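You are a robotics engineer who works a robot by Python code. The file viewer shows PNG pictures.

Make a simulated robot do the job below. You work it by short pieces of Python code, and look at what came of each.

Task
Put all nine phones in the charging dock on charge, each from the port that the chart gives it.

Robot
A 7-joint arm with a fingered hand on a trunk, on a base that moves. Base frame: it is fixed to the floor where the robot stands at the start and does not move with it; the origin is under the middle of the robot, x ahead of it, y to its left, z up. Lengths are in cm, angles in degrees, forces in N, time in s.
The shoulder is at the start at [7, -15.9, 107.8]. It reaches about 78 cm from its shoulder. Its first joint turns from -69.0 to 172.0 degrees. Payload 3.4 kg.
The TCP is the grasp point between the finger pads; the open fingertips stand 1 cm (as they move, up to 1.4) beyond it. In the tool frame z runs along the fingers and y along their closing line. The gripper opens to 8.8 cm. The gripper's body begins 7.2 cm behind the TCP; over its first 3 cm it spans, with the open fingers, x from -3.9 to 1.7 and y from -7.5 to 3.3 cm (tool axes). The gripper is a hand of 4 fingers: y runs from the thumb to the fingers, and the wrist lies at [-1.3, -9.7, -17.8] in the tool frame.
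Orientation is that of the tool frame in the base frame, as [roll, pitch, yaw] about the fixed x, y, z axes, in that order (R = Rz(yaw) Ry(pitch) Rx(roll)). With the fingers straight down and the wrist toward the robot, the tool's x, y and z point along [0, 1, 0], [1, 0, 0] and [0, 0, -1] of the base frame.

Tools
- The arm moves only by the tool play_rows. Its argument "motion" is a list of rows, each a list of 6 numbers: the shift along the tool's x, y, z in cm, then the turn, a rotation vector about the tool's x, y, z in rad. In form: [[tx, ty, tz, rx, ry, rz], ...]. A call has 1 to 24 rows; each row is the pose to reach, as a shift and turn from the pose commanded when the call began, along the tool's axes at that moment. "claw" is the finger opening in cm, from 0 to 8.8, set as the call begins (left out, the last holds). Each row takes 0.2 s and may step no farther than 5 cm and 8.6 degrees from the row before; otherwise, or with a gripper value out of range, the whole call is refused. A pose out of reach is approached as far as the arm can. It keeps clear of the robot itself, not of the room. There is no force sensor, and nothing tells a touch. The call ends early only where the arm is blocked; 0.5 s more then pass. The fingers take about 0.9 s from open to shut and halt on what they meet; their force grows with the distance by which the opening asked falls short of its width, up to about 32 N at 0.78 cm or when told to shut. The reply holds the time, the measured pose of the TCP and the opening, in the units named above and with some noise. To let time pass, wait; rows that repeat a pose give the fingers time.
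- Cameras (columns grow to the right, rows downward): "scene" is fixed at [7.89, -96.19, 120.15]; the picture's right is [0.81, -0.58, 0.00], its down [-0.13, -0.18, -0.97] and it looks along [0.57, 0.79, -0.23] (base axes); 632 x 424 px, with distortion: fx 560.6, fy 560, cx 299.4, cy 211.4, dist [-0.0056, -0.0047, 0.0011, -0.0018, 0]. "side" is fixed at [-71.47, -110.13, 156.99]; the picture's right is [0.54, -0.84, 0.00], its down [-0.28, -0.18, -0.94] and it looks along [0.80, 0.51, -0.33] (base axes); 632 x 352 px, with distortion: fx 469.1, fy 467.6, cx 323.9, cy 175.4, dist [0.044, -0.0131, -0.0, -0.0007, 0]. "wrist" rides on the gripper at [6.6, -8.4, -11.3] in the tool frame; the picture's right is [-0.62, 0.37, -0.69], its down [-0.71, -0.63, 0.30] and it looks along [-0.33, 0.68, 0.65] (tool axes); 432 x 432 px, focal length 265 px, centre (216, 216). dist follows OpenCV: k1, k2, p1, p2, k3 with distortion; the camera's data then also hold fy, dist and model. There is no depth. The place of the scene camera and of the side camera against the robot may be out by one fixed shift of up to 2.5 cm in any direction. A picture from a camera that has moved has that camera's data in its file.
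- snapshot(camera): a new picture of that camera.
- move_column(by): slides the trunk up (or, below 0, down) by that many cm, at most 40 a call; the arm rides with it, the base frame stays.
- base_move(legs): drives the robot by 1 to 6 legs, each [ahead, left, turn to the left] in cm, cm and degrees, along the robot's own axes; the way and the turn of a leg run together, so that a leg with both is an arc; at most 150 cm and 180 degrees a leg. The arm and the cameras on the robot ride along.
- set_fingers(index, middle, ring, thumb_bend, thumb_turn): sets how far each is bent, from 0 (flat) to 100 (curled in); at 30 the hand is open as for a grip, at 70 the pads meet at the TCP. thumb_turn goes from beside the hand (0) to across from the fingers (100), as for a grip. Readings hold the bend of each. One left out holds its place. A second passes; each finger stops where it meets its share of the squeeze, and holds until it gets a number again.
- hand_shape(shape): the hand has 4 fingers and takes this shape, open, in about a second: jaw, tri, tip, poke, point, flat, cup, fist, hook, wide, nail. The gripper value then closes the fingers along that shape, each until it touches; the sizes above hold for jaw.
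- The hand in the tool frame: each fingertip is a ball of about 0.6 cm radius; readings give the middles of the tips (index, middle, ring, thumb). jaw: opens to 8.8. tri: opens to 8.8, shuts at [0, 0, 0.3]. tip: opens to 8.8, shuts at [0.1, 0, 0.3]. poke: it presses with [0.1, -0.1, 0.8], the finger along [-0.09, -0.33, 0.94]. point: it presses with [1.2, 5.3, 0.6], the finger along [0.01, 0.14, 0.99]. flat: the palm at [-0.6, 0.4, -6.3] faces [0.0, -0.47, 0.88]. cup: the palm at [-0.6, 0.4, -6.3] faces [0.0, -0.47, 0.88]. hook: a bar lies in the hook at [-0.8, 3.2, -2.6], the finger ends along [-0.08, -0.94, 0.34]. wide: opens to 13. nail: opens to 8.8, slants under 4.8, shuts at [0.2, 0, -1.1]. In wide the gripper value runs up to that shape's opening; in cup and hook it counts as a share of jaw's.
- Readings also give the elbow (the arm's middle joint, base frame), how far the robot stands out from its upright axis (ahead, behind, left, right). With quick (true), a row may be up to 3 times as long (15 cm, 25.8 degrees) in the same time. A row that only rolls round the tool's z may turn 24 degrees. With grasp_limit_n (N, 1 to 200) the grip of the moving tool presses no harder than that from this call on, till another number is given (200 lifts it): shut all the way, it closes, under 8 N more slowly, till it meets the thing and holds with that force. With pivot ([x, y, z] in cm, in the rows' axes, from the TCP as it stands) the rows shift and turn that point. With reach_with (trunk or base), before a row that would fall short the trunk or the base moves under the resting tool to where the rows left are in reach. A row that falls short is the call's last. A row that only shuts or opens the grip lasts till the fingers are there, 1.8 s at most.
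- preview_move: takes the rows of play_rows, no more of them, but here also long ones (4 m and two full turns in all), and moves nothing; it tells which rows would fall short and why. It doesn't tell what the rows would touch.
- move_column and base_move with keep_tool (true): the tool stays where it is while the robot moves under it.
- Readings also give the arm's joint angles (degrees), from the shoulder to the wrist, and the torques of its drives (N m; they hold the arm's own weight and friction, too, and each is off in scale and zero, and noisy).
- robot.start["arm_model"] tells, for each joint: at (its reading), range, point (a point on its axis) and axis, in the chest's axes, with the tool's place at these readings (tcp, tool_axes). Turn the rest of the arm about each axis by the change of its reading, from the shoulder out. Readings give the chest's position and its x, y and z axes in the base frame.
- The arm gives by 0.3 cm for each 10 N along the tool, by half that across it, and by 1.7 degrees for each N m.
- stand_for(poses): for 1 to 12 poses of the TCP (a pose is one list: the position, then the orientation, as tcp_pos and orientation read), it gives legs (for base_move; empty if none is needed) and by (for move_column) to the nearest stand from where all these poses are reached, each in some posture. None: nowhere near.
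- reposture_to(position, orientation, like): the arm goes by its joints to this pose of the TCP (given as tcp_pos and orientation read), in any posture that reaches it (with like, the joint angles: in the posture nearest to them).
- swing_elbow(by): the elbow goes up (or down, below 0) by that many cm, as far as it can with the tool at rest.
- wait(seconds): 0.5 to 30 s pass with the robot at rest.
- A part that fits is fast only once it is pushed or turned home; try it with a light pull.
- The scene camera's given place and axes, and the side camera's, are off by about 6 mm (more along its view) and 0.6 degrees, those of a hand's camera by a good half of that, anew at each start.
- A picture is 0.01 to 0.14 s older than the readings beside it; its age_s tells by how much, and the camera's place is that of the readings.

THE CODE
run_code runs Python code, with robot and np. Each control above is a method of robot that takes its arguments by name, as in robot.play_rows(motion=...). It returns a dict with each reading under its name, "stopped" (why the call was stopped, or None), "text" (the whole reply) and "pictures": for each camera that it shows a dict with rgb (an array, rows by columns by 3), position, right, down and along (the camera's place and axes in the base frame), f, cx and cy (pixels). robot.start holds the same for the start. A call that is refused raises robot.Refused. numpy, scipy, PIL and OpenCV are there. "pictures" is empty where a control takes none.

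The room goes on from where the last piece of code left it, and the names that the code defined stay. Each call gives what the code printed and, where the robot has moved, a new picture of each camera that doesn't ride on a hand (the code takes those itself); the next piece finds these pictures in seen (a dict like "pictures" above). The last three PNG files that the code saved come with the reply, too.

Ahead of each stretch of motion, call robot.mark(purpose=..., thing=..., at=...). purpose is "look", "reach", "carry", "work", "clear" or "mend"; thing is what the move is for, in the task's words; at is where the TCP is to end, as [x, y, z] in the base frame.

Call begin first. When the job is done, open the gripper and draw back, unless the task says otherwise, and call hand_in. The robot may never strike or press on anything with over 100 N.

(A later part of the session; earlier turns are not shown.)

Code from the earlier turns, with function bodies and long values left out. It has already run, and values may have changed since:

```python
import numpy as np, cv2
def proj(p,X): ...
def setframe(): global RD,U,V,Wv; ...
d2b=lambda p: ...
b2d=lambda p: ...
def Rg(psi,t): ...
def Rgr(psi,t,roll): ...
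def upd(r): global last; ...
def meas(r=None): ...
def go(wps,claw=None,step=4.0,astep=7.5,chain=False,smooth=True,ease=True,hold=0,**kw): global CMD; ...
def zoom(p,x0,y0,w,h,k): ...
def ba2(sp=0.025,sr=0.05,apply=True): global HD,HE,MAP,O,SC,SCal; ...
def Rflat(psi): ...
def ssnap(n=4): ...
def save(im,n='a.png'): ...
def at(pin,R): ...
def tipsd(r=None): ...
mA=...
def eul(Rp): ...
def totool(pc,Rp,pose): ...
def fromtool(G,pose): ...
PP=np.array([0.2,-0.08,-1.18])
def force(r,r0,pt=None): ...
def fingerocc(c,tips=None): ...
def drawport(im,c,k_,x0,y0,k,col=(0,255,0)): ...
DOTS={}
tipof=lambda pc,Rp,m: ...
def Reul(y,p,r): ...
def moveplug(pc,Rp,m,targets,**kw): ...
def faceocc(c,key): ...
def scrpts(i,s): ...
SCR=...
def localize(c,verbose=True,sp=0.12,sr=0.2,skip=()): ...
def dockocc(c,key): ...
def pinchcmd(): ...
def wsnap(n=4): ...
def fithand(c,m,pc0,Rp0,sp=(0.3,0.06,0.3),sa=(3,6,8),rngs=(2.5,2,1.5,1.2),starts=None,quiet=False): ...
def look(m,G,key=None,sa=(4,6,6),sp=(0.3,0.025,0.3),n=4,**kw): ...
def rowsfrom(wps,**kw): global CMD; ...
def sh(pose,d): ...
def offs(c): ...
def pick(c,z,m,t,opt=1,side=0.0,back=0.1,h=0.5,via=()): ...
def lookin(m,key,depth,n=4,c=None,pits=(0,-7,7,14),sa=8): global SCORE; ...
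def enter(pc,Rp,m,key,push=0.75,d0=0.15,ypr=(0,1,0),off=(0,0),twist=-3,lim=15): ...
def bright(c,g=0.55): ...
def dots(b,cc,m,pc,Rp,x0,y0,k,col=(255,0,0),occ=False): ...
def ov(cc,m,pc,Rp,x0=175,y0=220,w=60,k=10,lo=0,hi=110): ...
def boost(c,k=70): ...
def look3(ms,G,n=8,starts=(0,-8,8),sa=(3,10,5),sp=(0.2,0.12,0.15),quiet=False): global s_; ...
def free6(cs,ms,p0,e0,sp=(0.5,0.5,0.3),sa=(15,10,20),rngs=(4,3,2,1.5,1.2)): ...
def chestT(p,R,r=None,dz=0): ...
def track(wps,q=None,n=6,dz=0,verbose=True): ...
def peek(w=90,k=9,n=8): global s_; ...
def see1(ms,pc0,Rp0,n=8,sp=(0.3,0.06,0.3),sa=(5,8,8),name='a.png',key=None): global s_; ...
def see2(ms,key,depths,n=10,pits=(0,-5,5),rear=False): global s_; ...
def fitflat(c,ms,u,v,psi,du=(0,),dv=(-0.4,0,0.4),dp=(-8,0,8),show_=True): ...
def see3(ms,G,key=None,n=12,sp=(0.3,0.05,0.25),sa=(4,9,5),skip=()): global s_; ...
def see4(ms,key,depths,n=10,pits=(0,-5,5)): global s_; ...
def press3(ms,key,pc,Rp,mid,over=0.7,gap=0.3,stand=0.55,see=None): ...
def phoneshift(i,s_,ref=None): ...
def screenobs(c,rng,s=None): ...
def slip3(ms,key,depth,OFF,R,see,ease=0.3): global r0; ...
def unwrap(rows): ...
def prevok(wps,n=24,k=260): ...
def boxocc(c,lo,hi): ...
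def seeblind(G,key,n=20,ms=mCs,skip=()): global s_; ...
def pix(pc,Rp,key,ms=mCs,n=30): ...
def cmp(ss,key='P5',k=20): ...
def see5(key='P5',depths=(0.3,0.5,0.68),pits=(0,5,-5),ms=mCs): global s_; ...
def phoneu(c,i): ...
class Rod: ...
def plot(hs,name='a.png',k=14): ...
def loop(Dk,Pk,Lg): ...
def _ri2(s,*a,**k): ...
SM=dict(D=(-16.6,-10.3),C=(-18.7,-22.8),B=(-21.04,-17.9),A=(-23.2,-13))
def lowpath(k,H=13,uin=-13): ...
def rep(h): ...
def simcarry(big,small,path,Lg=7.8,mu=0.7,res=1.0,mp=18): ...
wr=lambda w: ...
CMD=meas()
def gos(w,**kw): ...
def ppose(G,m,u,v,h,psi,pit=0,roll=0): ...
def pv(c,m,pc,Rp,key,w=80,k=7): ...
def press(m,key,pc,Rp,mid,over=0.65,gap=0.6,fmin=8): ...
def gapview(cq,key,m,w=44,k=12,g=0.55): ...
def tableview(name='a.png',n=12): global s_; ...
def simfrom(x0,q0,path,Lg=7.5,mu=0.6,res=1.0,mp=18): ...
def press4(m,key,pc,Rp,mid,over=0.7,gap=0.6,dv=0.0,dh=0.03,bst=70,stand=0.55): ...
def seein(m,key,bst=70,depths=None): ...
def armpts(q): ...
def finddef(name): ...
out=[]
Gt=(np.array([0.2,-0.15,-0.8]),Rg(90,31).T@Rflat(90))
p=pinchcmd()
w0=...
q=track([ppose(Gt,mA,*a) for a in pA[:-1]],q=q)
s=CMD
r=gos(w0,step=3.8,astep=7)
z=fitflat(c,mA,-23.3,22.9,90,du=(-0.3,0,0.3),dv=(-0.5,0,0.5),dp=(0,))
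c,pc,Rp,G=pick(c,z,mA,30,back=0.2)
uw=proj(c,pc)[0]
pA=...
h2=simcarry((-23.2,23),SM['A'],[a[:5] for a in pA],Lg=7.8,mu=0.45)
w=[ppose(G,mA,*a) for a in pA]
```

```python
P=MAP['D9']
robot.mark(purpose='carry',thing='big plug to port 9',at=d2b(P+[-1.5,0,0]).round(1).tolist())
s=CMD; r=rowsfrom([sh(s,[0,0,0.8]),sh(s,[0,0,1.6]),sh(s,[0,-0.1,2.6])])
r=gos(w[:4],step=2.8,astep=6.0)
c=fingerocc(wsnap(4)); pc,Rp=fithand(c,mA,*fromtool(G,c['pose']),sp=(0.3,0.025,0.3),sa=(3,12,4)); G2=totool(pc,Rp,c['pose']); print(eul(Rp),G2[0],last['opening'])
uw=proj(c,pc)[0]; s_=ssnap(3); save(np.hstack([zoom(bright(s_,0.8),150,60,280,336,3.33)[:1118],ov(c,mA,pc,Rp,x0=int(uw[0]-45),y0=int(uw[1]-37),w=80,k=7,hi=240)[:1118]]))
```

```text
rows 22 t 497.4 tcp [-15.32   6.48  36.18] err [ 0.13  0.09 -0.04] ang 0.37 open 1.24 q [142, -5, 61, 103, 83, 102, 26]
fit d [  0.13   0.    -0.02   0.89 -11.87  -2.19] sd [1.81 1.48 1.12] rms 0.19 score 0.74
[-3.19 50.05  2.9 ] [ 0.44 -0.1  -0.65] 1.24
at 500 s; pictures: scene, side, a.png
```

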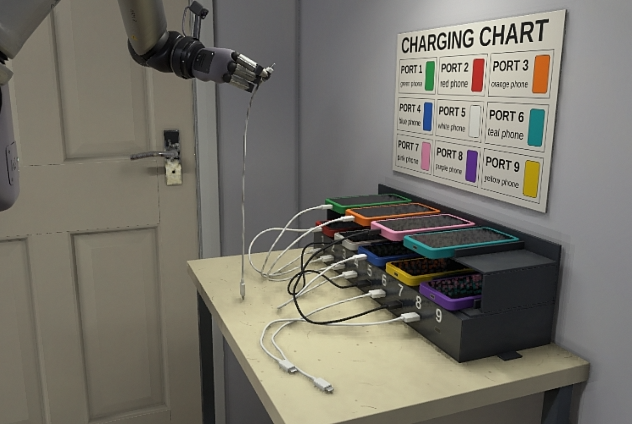

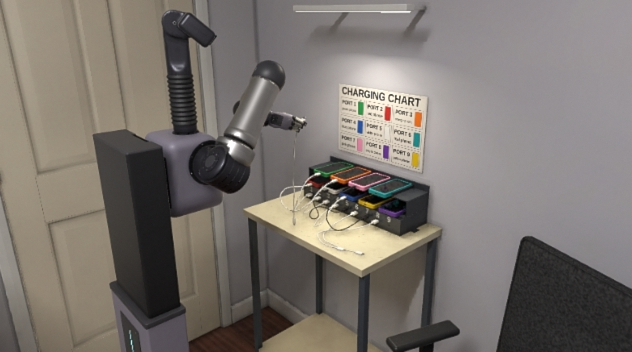

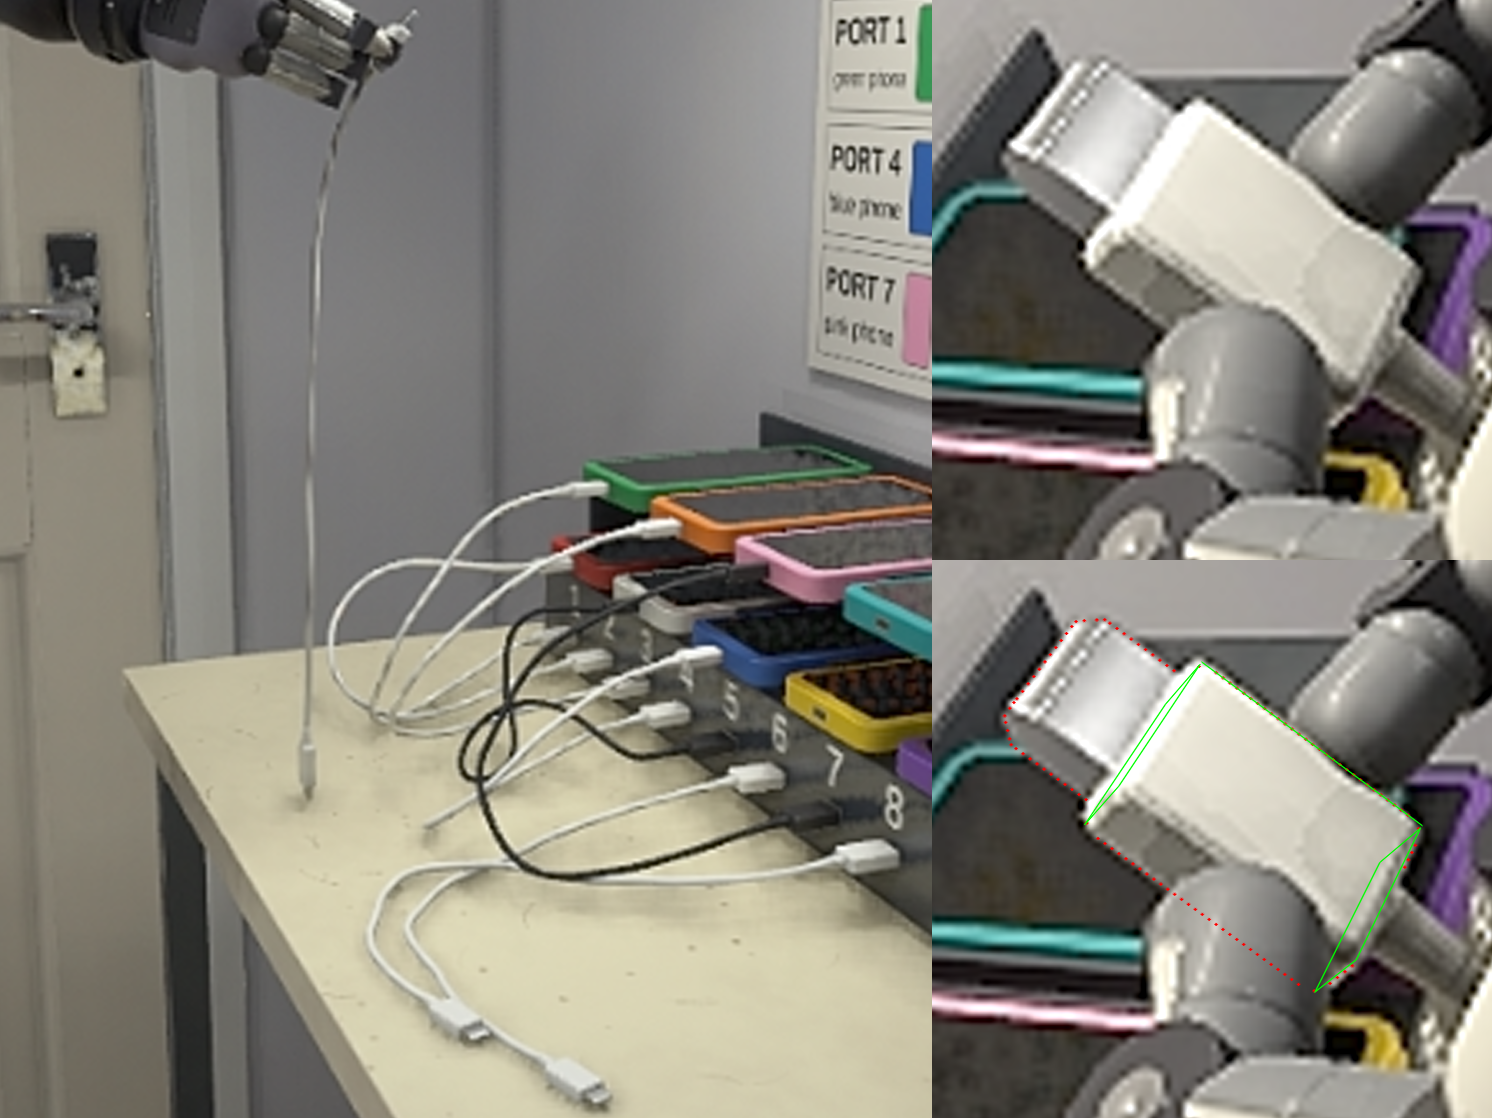

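```python
w2=[ppose(G,mA,*a) for a in pA[4:-2]+[(-7.5,-21,4.6,-6,-1,1),(-5.6,-20,2.9,0,-3,2)]]
r=gos(w2,step=3.0,astep=6.5); r0=r
c,pc,Rp,G3=look(mA,G2,'D9',n=8,sr=0.3,sa=(3,8,5)); print(b2d(c['position']))
uw=proj(c,pc)[0]; b=zoom(bright(c,0.8),0,0,432,432,2.5); drawport(b,c,'D9',0,0,2.5); save(np.hstack([b,ov(c,mA,pc,Rp,x0=int(uw[0]-45),y0=int(uw[1]-37),w=90,k=6,hi=240)])); tableview('b.png')
```

```text
rows 21 t 506.1 tcp [ -5.44 -20.21   2.25] err [ 0.12 -0.13  0.15] ang 0.25 open 1.14 q [108, 13, 21, 83, 77, 55, -3]
loc: tcp shift [ 0.02 -0.08 -0.14] rot [-0.01 -0.23  0.43] sd [0.05 0.03 0.02] {'D9': 0.2, 'P9': 0.2, 'n8': 0.6, 'n9': 0.7, 'T1': 0.2} edges 31 0.17
fit d [-0.02  0.   -0.11 -0.13  0.16  0.82] sd [1.84 1.65 1.31] rms 0.11 score 0.75
tip [ -3.23 -20.26   3.08] ypr [-1.75  8.2   2.42] inhand [ 0.38 -0.11 -0.55] tips mid [ 0.24 -0.13 -1.04]
[ -4.67 -11.9   15.12]
at 506 s; pictures: scene, side, a.png, b.png
```

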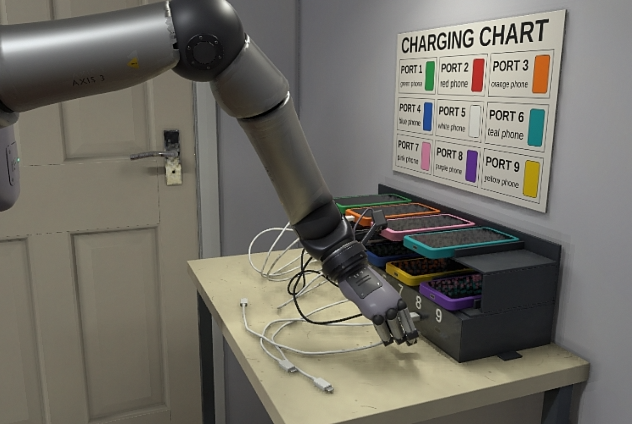

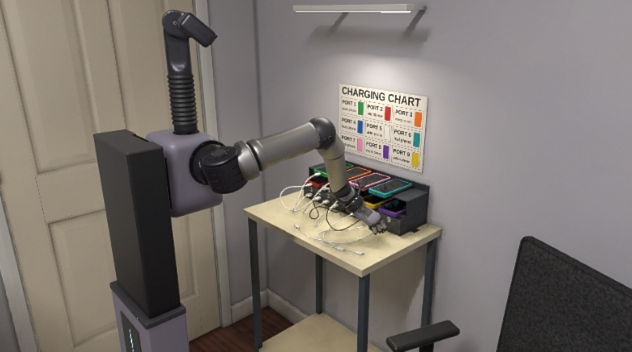

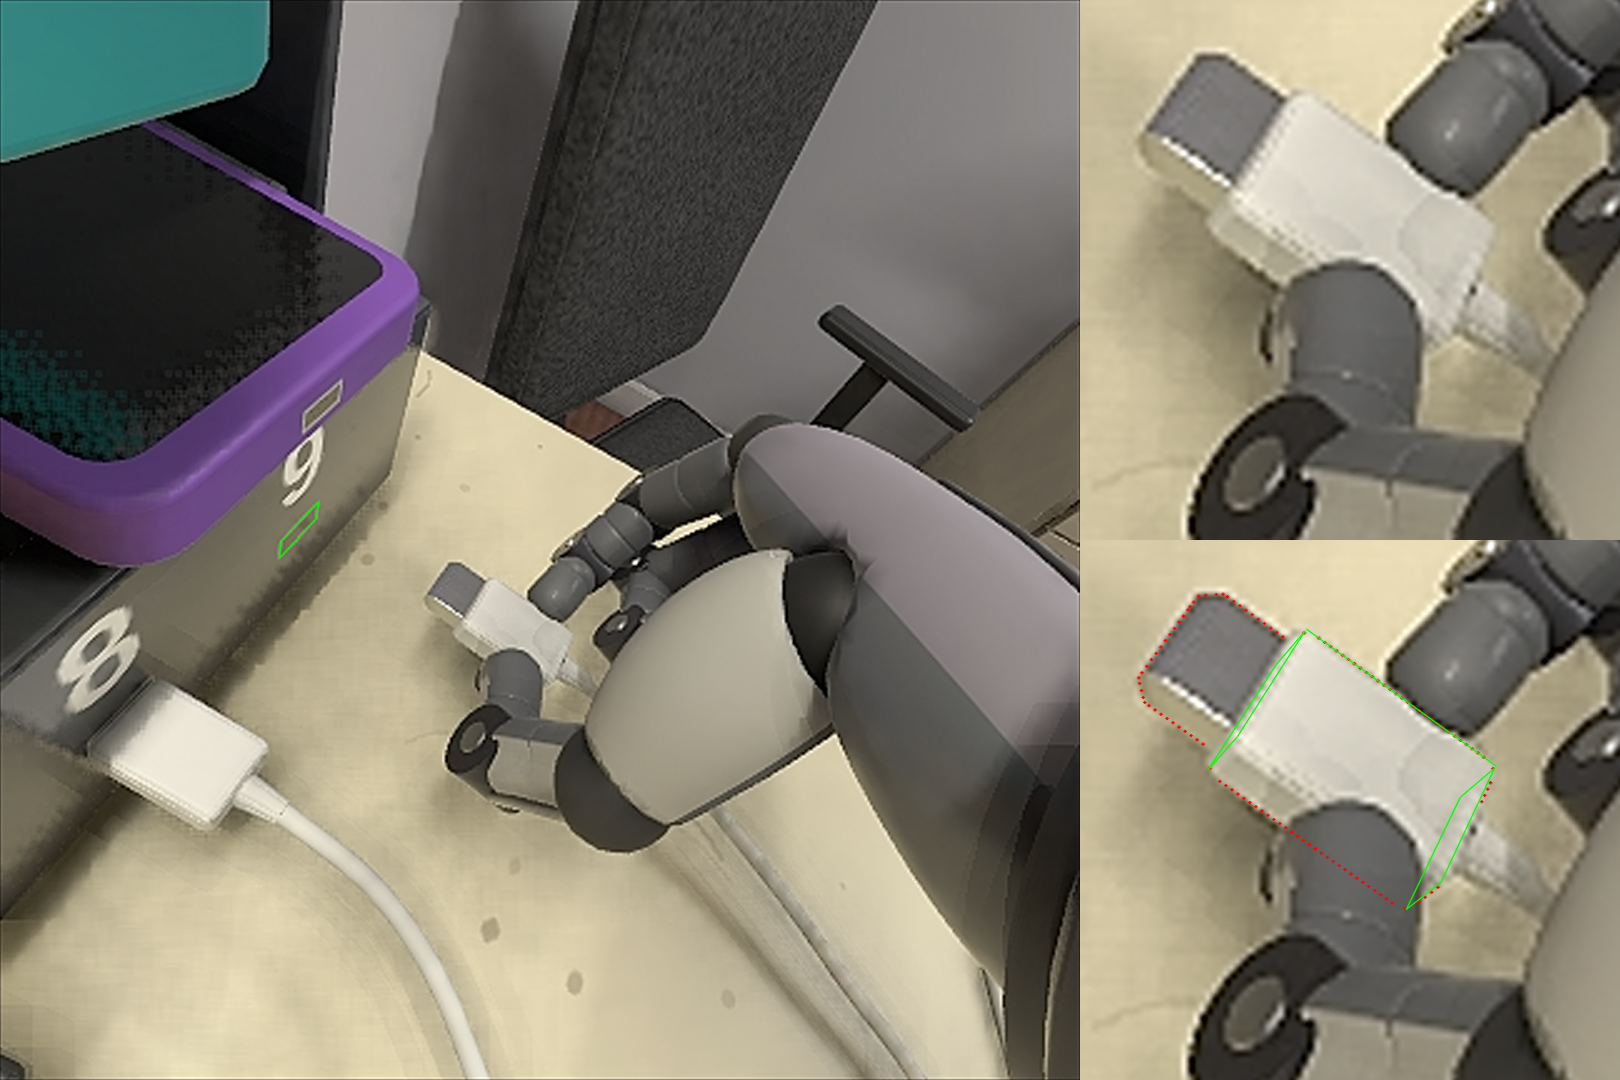

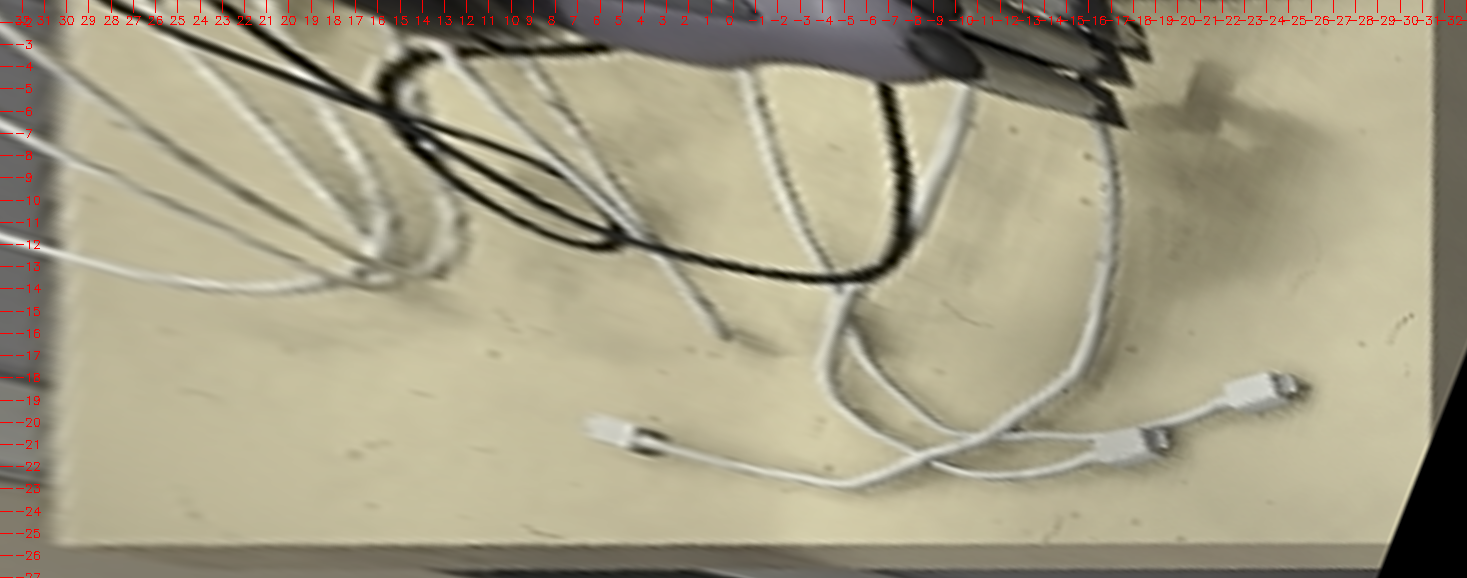

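```python
tm=np.mean([wsnap(2)['tips'][[0,3]].mean(0) for _ in range(4)],0); print('tips mid',tm, G3[0])
r=moveplug(pc,Rp,mA,[(P+[-1.1,0,0.02],Reul(0,5.5,1.5))],step=0.9,astep=3,hold=1); r0=r
c,pc,Rp,G4=look(mA,G3,'D9',n=8,sr=0.3,sa=(3,6,5),sp=(0.2,0.025,0.15)); pv(c,mA,pc,Rp,'D9',w=90,k=7); print(b2d(c['position']))
```

```text
tips mid [ 0.24 -0.13 -1.04] [ 0.38 -0.11 -0.55]
rows 4 t 507.0 tcp [ -3.39 -20.09   1.87] err [ 0.09 -0.18  0.19] ang 0.14 open 1.14 q [105, 12, 23, 75, 81, 55, -13]
loc: tcp shift [-0.2   0.33  0.03] rot [1.31 0.11 1.12] sd [0.01 0.02 0.02] {'P8': 0.0} edges 29 0.07
fit d [-0.    0.    0.01  0.38 -0.29  0.29] sd [1.79 1.5  1.17] rms 0.11 score 0.81
tip [ -1.36 -19.65   2.75] ypr [0.41 5.04 3.28] inhand [ 0.38 -0.11 -0.56] tips mid [ 0.24 -0.13 -1.04]
[ -2.34 -11.45  14.92]
at 507 s; pictures: scene, side, a.png
```

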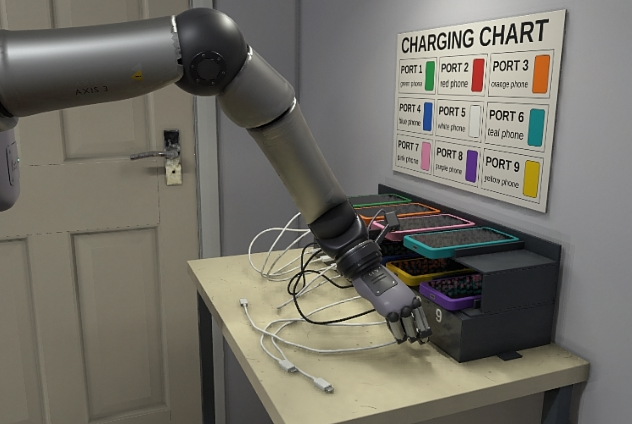

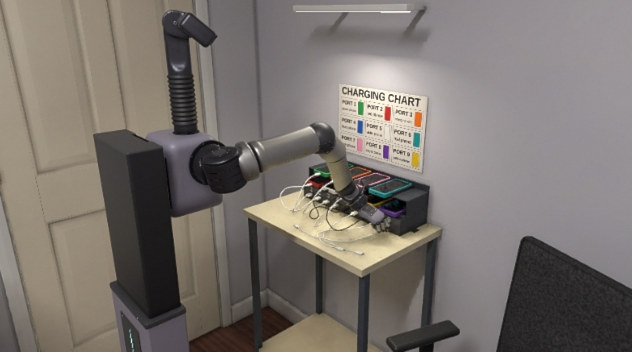

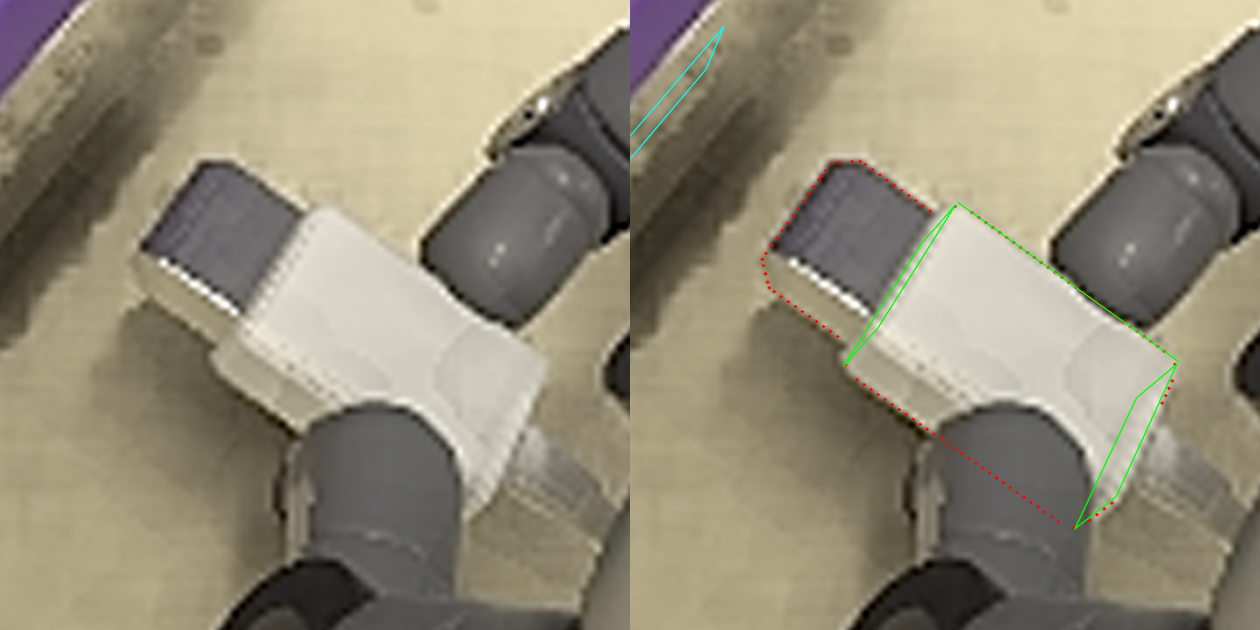

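```python
cc=wsnap(12)
c=fingerocc(localize(cc,sr=0.3,skip=('P8',))); c=faceocc(c,'D9'); pc,Rp=fromtool(G4,c['pose']); print(tipof(pc,Rp,mA),eul(Rp),offs(c))
b=zoom(bright(c,0.7),0,0,300,330,4)
for k_ in('D9','P9','P8'): drawport(b,c,k_,0,0,4)
dots(b,c,mA,d2b(MAP['D8']-[mA['L']/2+0.02,0,0]),RD,0,0,4)
for k_ in DOTS:
    X=d2b(np.r_[DOTS[k_],0])
    if (X-c['position'])@c['along']>2: cv2.circle(b,tuple(np.round(((proj(c,X)[0]+0.5)*4-0.5)*16).astype(int)),140,(0,0,255),1,cv2.LINE_AA,4)
Ps,_=scrpts(9,SCR)
for q_ in proj(c,d2b(Ps)): cv2.circle(b,tuple(np.round(((q_+0.5)*4-0.5)*16).astype(int)),24,(255,255,0),-1,cv2.LINE_AA,4)
save(b)
```

```text
loc: tcp shift [-0.07  0.11 -0.14] rot [ 0.13 -0.12  0.42] sd [0.06 0.03 0.03] {'n8': 0.9, 'T1': 0.2} edges 27 0.14
[ -1.24 -19.86   2.61] [0.32 5.81 2.13] [-0.03  0.08 -0.04]
at 507 s; pictures: a.png
```

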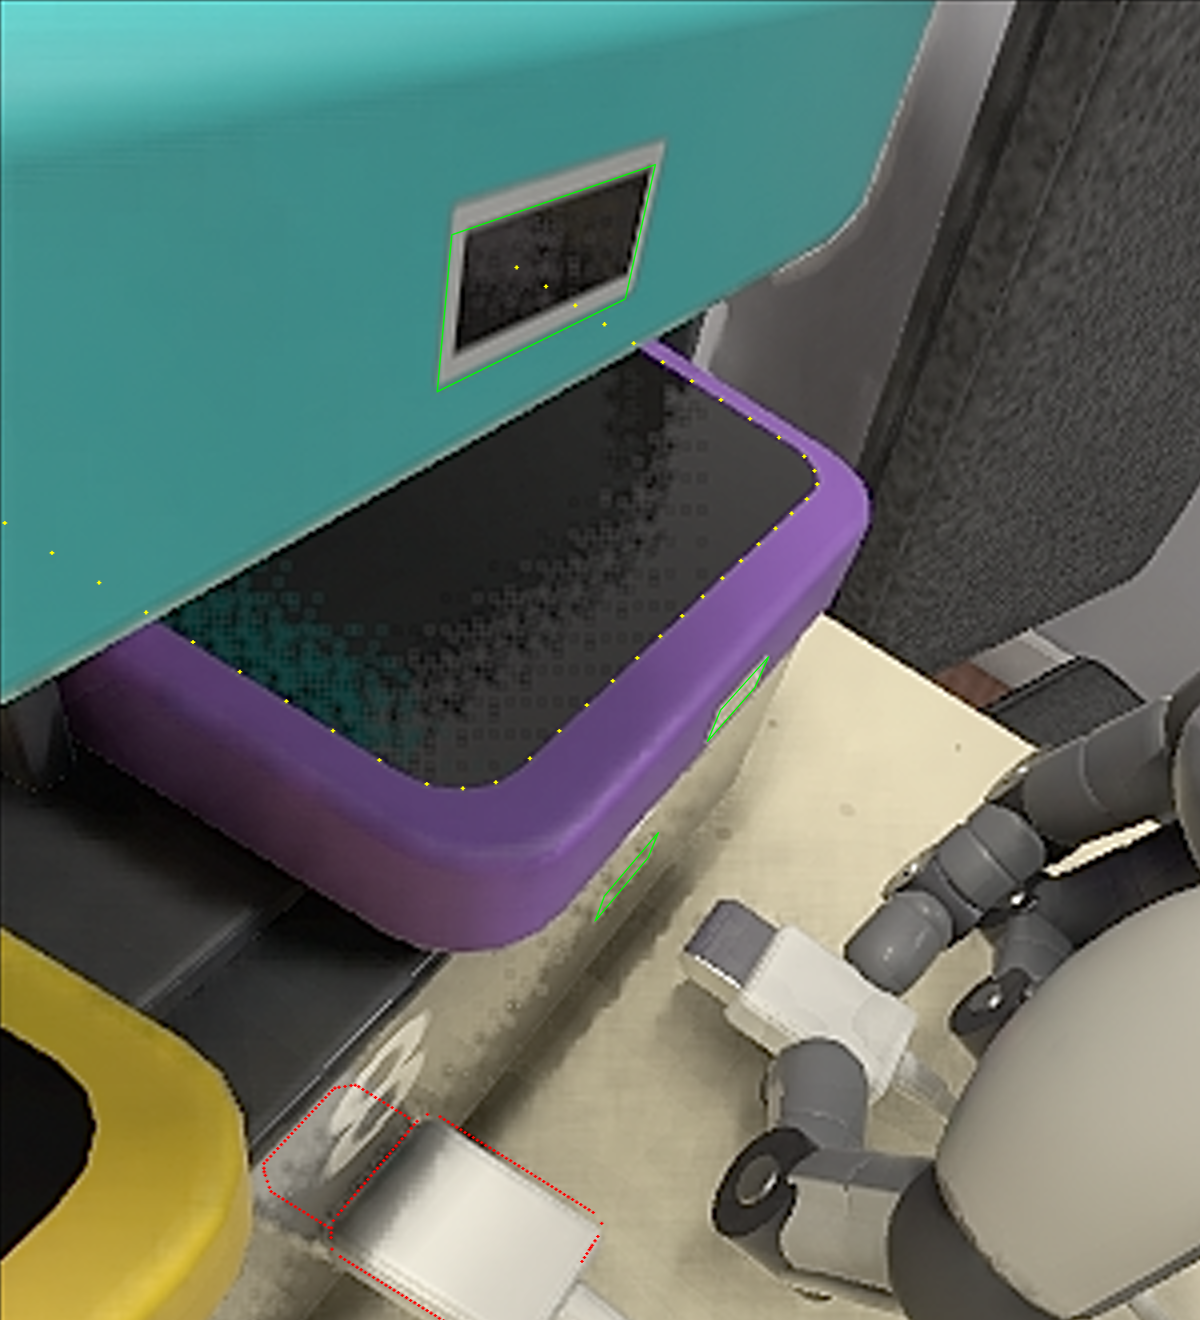

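```python
robot.mark(purpose='work',thing='big plug into port 9',at=d2b(P+[-1.2,0,0]).round(1).tolist())
Gr=totool(pc,Rp,c['pose_read'])
ok=enter(pc,Rp,mA,'D9',push=0.6,ypr=(0,5.5,1.5),off=(0.05,0),twist=-1.5,lim=9)
pc,Rp=fromtool(Gr,meas()); print(tipof(pc,Rp,mA),eul(Rp),tipsd(),last['opening'])
c=wsnap(4); s_=ssnap(12); us=proj(s_,d2b(P))[0]; save(np.hstack([zoom(bright(c,0.7),0,0,432,432,2),zoom(bright(s_,0.6),us[0]-40,us[1]-30,54,54,16)]))
```

```text
rows 3 t 508.5 tcp [ -2.05 -20.08   1.73] err [ 0.04 -0.09  0.1 ] ang 0.32 open 1.15 q [102, 11, 24, 69, 84, 56, -17]
mouth F [-1.98 -0.4  -0.75]
rows 4 t 509.5 tcp [ -1.51 -20.02   1.8 ] err [-0.02 -0.02  0.17] ang 0.14 open 1.17 q [101, 11, 25, 66, 85, 57, -19]
F [-6.08 -0.6  -1.69]
[  0.65 -19.85   2.52] [-1.34  5.51  1.68] [[ -1.74 -21.13   2.76]
 [ -1.85 -18.72   2.96]] 1.17
at 510 s; pictures: scene, side, a.png
```

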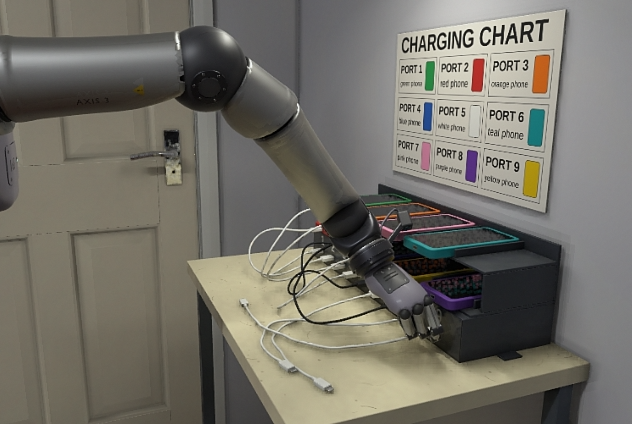

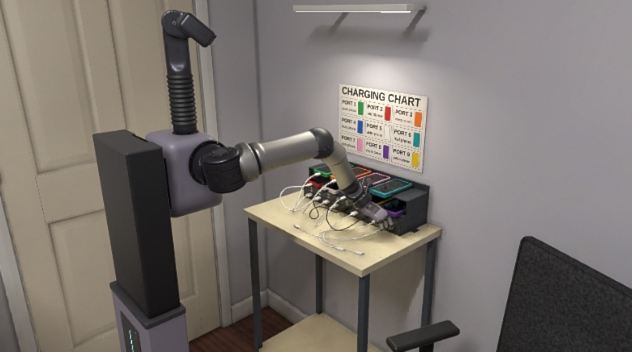

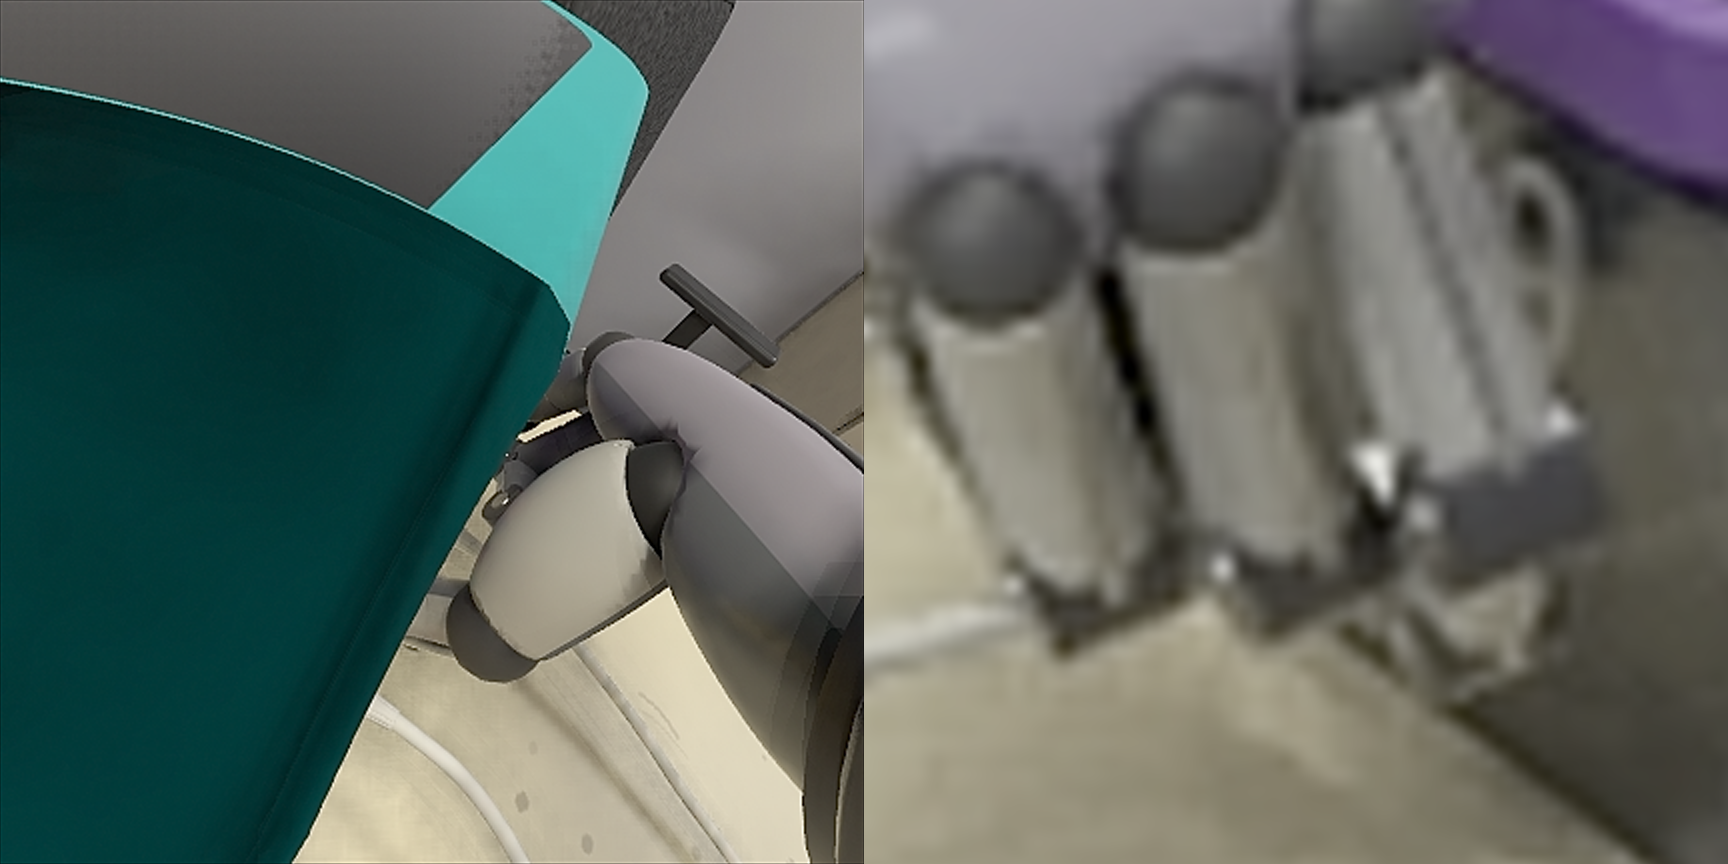

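```python
print(tipof(*fromtool(Gr,c['pose']),mA),(c['pose'][0]-CMD[0])@RD)
p=pinchcmd(); print(p)
r=go([at(p+[-0.18,0,-0.15],Rgr(0,33,1.5))],claw=0,grasp_limit_n=5,step=0.3,astep=2.5,chain=True,hold=1); print('F',force(r,r0,PP)[0],last['opening'])
c=dockocc(faceocc(fingerocc(localize(wsnap(10),sr=0.3,skip=('P8',))),'D9'),'D9'); pc,Rp=fithand(c,mA,*fromtool(G4,c['pose']),sp=(0.4,0.06,0.3),sa=(4,10,4)); print(tipof(pc,Rp,mA),eul(Rp),totool(pc,Rp,c['pose'])[0],b2d(c['pose'][0]+c['tips'][[0,3]]@c['pose'][1].T),offs(c)); pv(c,mA,pc,Rp,'D9',w=90,k=7)
```

```text
[  0.65 -19.85   2.52] [-0.02 -0.02  0.17]
[ -1.79 -19.9    2.79]
rows 5 t 510.7 tcp [ -1.4  -19.9    1.79] err [0.1  0.05 0.25] ang 0.12 open 1.23 q [103, 11, 21, 73, 74, 52, -1]
F [-4.65 -0.37  0.09] 1.23
loc: tcp shift [-0.07  0.09 -0.08] rot [ 0.3  -0.17  0.2 ] sd [0.04 0.04 0.03] {'n8': 1.8, 'T1': 2.6} edges 32 0.11
fit d [-0.25  0.01  0.11  2.8   8.13 -3.49] sd [1.97 1.23 0.88] rms 0.16 score 0.78
[  0.38 -19.85   2.66] [-3.49  5.95  6.97] [ 0.18 -0.12 -0.74] [[ -1.75 -20.9    2.74]
 [ -1.85 -18.53   2.82]] [-0.04 -0.13 -0.18]
at 511 s; pictures: scene, side, a.png
```

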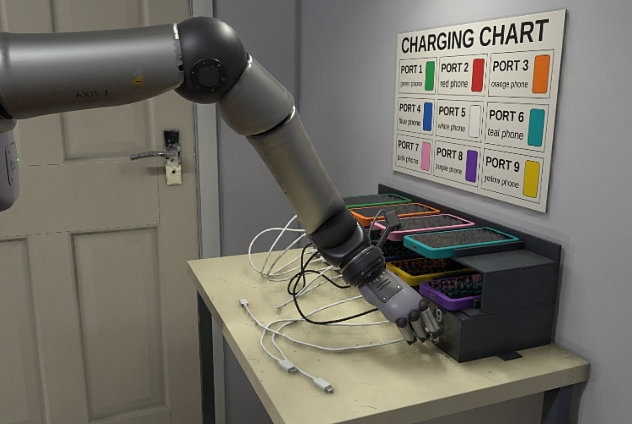

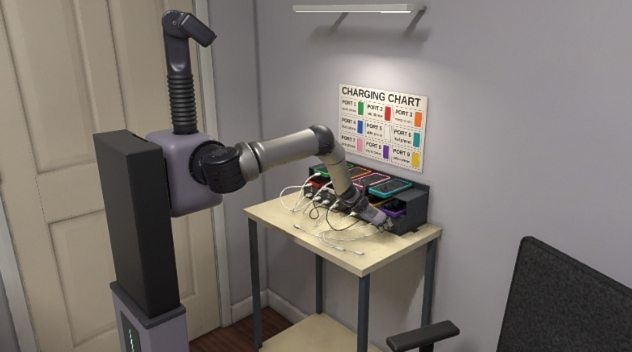

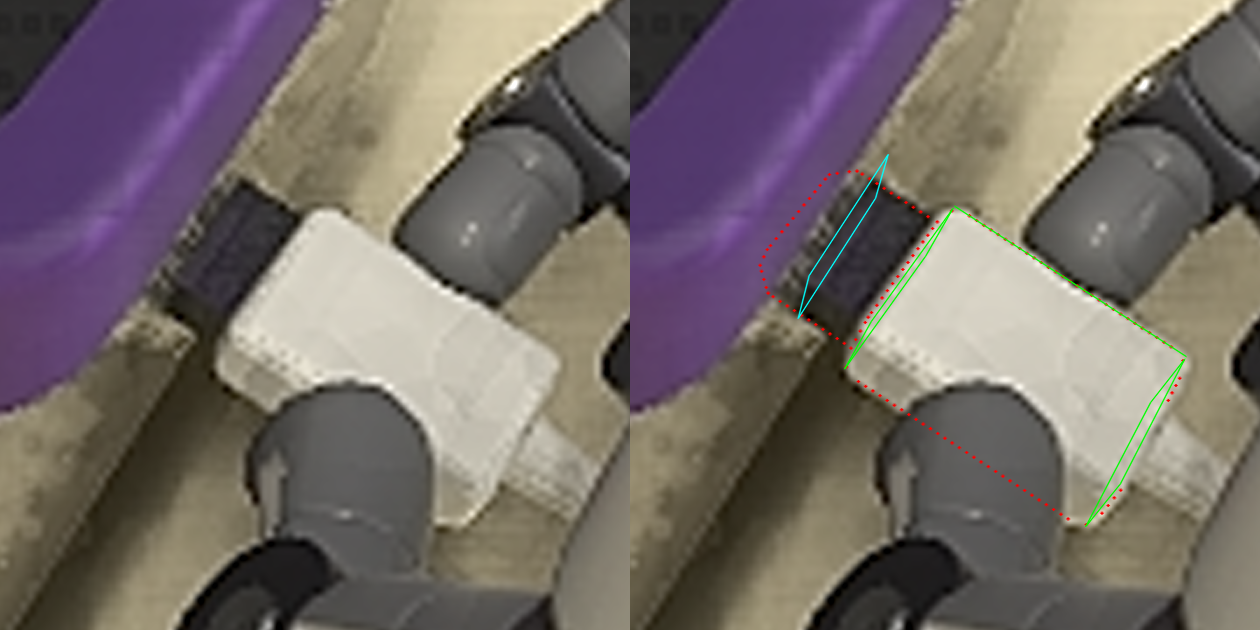

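```python
r=go([at([-2.55,-20.02,2.35],Rgr(-1,33,1.5)),at([-3.4,-20.03,2.08],Rgr(-2,33,1.5))],claw=1.74,step=0.35,astep=2,chain=True,hold=1); r0=r
def seein9(m,key,depths,skip=('P8',)):
    P=MAP[key]; c=dockocc(faceocc(fingerocc(localize(wsnap(12),sr=0.3,skip=skip)),key),key); boost(c,70); x,R=c['pose']; tp=b2d(x+c['tips'][[0,3]]@R.T); print('tips',tp.round(2).tolist(),'behind home shoulders by %.2f'%(P[0]-m['L']-tp[:,0].mean()))
    c,pc,Rp,G1=lookin(m,key,depths,c=c,pits=(0,5,-5)); pv(c,m,pc,Rp,key); print('offs',offs(c),'open',last['opening']); return c,pc,Rp,tp.mean(0)
c,pc,Rp,mid=seein9(mA,'D9',[0.2,0.35])
```

```text
rows 6 t 512.4 tcp [ -2.71 -20.15   1.04] err [ 0.22 -0.06  0.06] ang 0.20 open 1.7 q [103, 11, 21, 76, 74, 53, 2]
loc: tcp shift [-0.12  0.05 -0.04] rot [ 0.14 -0.09  0.34] sd [0.05 0.02 0.02] {'P9': 0.3, 'n8': 0.9, 'T1': 0.1} edges 35 0.17
tips [[-3.3, -21.56, 1.96], [-3.15, -18.48, 2.1]] behind home shoulders by 0.91
depth 0.34 tip [  0.34 -19.96   2.57] ypr [-1.39  5.72  5.81] rear [ -2.92 -19.89   2.24] score 0.84
offs [-0.11  0.01 -0.02] open 1.7
at 513 s; pictures: scene, side, a.png
```

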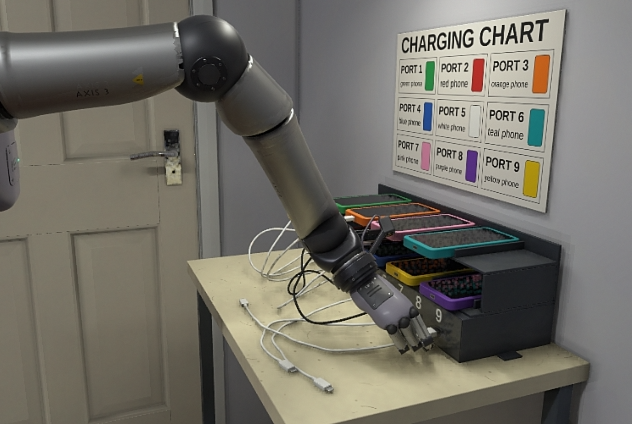

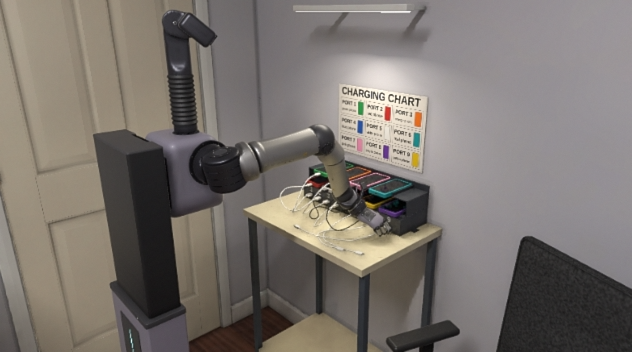

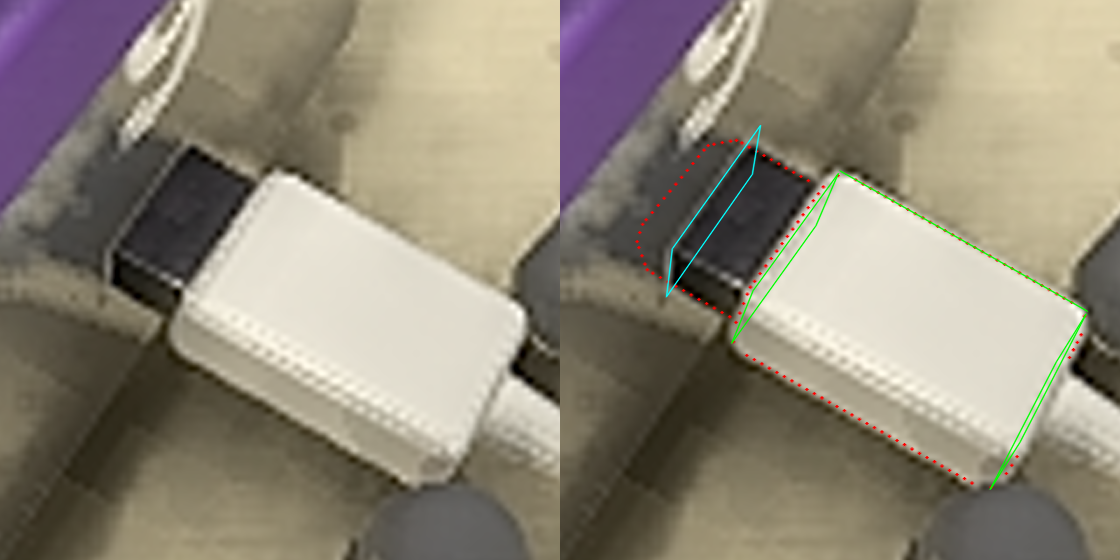

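```python
s=CMD; mid0=mid.copy(); p=pinchcmd(); d0=np.array([-0.27,0.13,0.13])
r=rowsfrom([sh(s,d0*0.8)]+[sh(s,d0)]*3,claw=0.6,grasp_limit_n=5); print(r['opening'],tipsd(),force(r,r0,PP)[0])
if r['opening']<0.85:
    dc=np.array([-0.22,P[1]+0.08-mid0[1],P[2]-0.1-mid0[2]]); d1=np.array([P[0]-mA['L']-0.55+0.72-mid0[0],P[1]+0.25-mid0[1],P[2]-0.04-mid0[2]]); n=int(np.ceil((d1[0]-dc[0])/0.28))
    r=rowsfrom([at(p+(dc+d0)/2,Rgr(-2,33,1.5)),at(p+dc,Rgr(-2,33,1.5))]+[at(p+dc+(d1-dc)*(i+1)/n,Rgr(-2-2.5*(i+1)/n,33,1.5)) for i in range(n)]+[at(p+d1,Rgr(-4.5,33,1.5))],claw=0.6,grasp_limit_n=25); print('pressed F',force(r,r0,PP)[0],r['opening'])
c,pc,Rp,mid=seein9(mA,'D9',[0.35,0.6,0.9])
```

```text
0.79 [[ -3.3  -20.79   2.24]
 [ -3.31 -18.77   2.34]] [-1.61 -0.38 -0.75]
pressed F [-15.04  -2.4   -2.21] 0.7
loc: tcp shift [-0.11 -0.02  0.07] rot [ 0.16 -0.34  0.26] sd [0.05 0.04 0.03] {'n8': 1.8, 'T1': 1.5} edges 33 0.16
tips [[-2.77, -20.71, 2.64], [-2.79, -18.91, 2.63]] behind home shoulders by 0.46
depth 0.89 tip [  0.89 -19.96   2.47] ypr [ 1.67 -4.26 -0.25] rear [ -2.37 -20.06   2.71] score 0.77
offs [ 0.49  0.05 -0.12] open 0.7
at 516 s; pictures: scene, side, a.png
```

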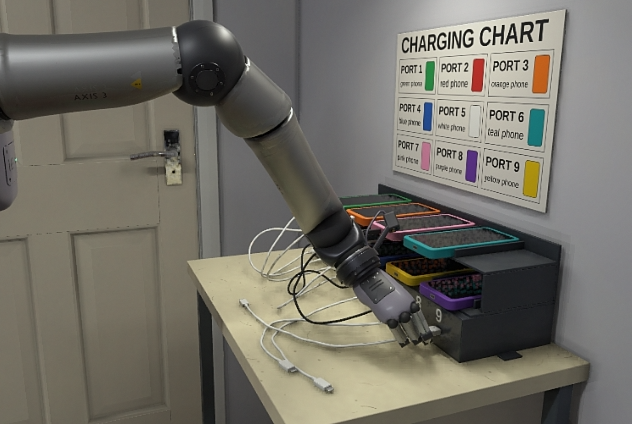

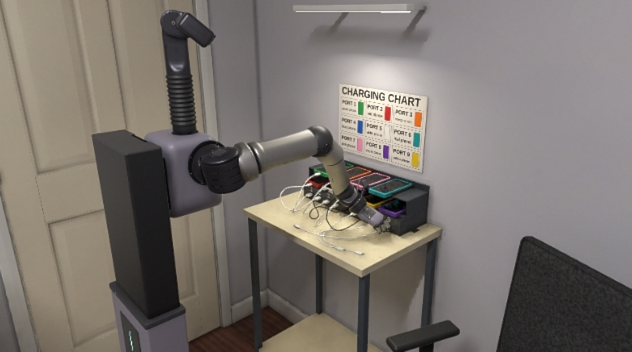

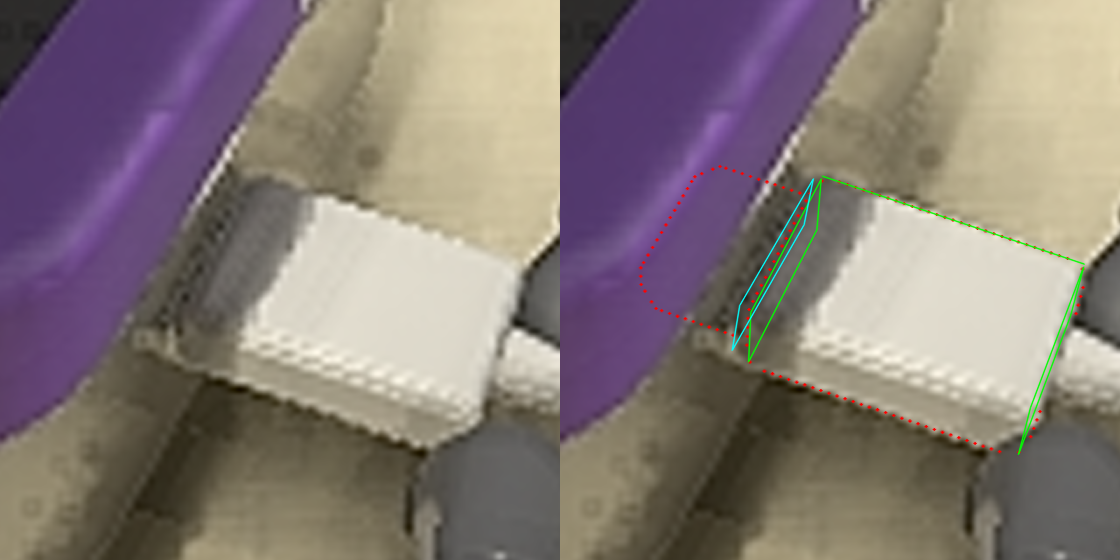

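```python
p=pinchcmd()
go([at(p+[-0.3,-0.05,-0.08],Rgr(-4,33,1.5)),at(p+[-0.85,-0.2,-0.02],Rgr(-2,33,1.5))],step=0.4,astep=2,chain=True,ease=False)
s=CMD; r=rowsfrom([s,sh(s,[-0.18,0,0]),sh(s,[-0.35,0,0]),sh(s,[-0.35,0,0])],claw=0,grasp_limit_n=5); print('pull F',force(r,r0,PP)[0],'open',r['opening'])
c,pc,Rp,mid=seein9(mA,'D9',[0.6,0.9]); tableview('b.png')
```

```text
rows 3 t 518.5 tcp [ -2.49 -20.09   1.56] err [ 0.21 -0.06  0.13] ang 0.35 open 0.39 q [104, 11, 21, 76, 74, 54, 2]
pull F [ 2.09 -1.04 -1.57] open 0.24
loc: tcp shift [-0.12 -0.02 -0.22] rot [ 0.17 -0.1   0.4 ] sd [0.05 0.03 0.02] {'P9': 0.2, 'n8': 0.8, 'T1': 0.1} edges 34 0.17
tips [[-3.32, -20.65, 2.48], [-3.25, -19.18, 2.68]] behind home shoulders by 0.97
depth 0.98 tip [  0.98 -19.98   2.49] ypr [-0.62 -2.35  0.05] rear [ -2.29 -19.95   2.62] score 0.72
offs [-0.15  0.05 -0.04] open 0.24
at 520 s; pictures: scene, side, a.png, b.png
```

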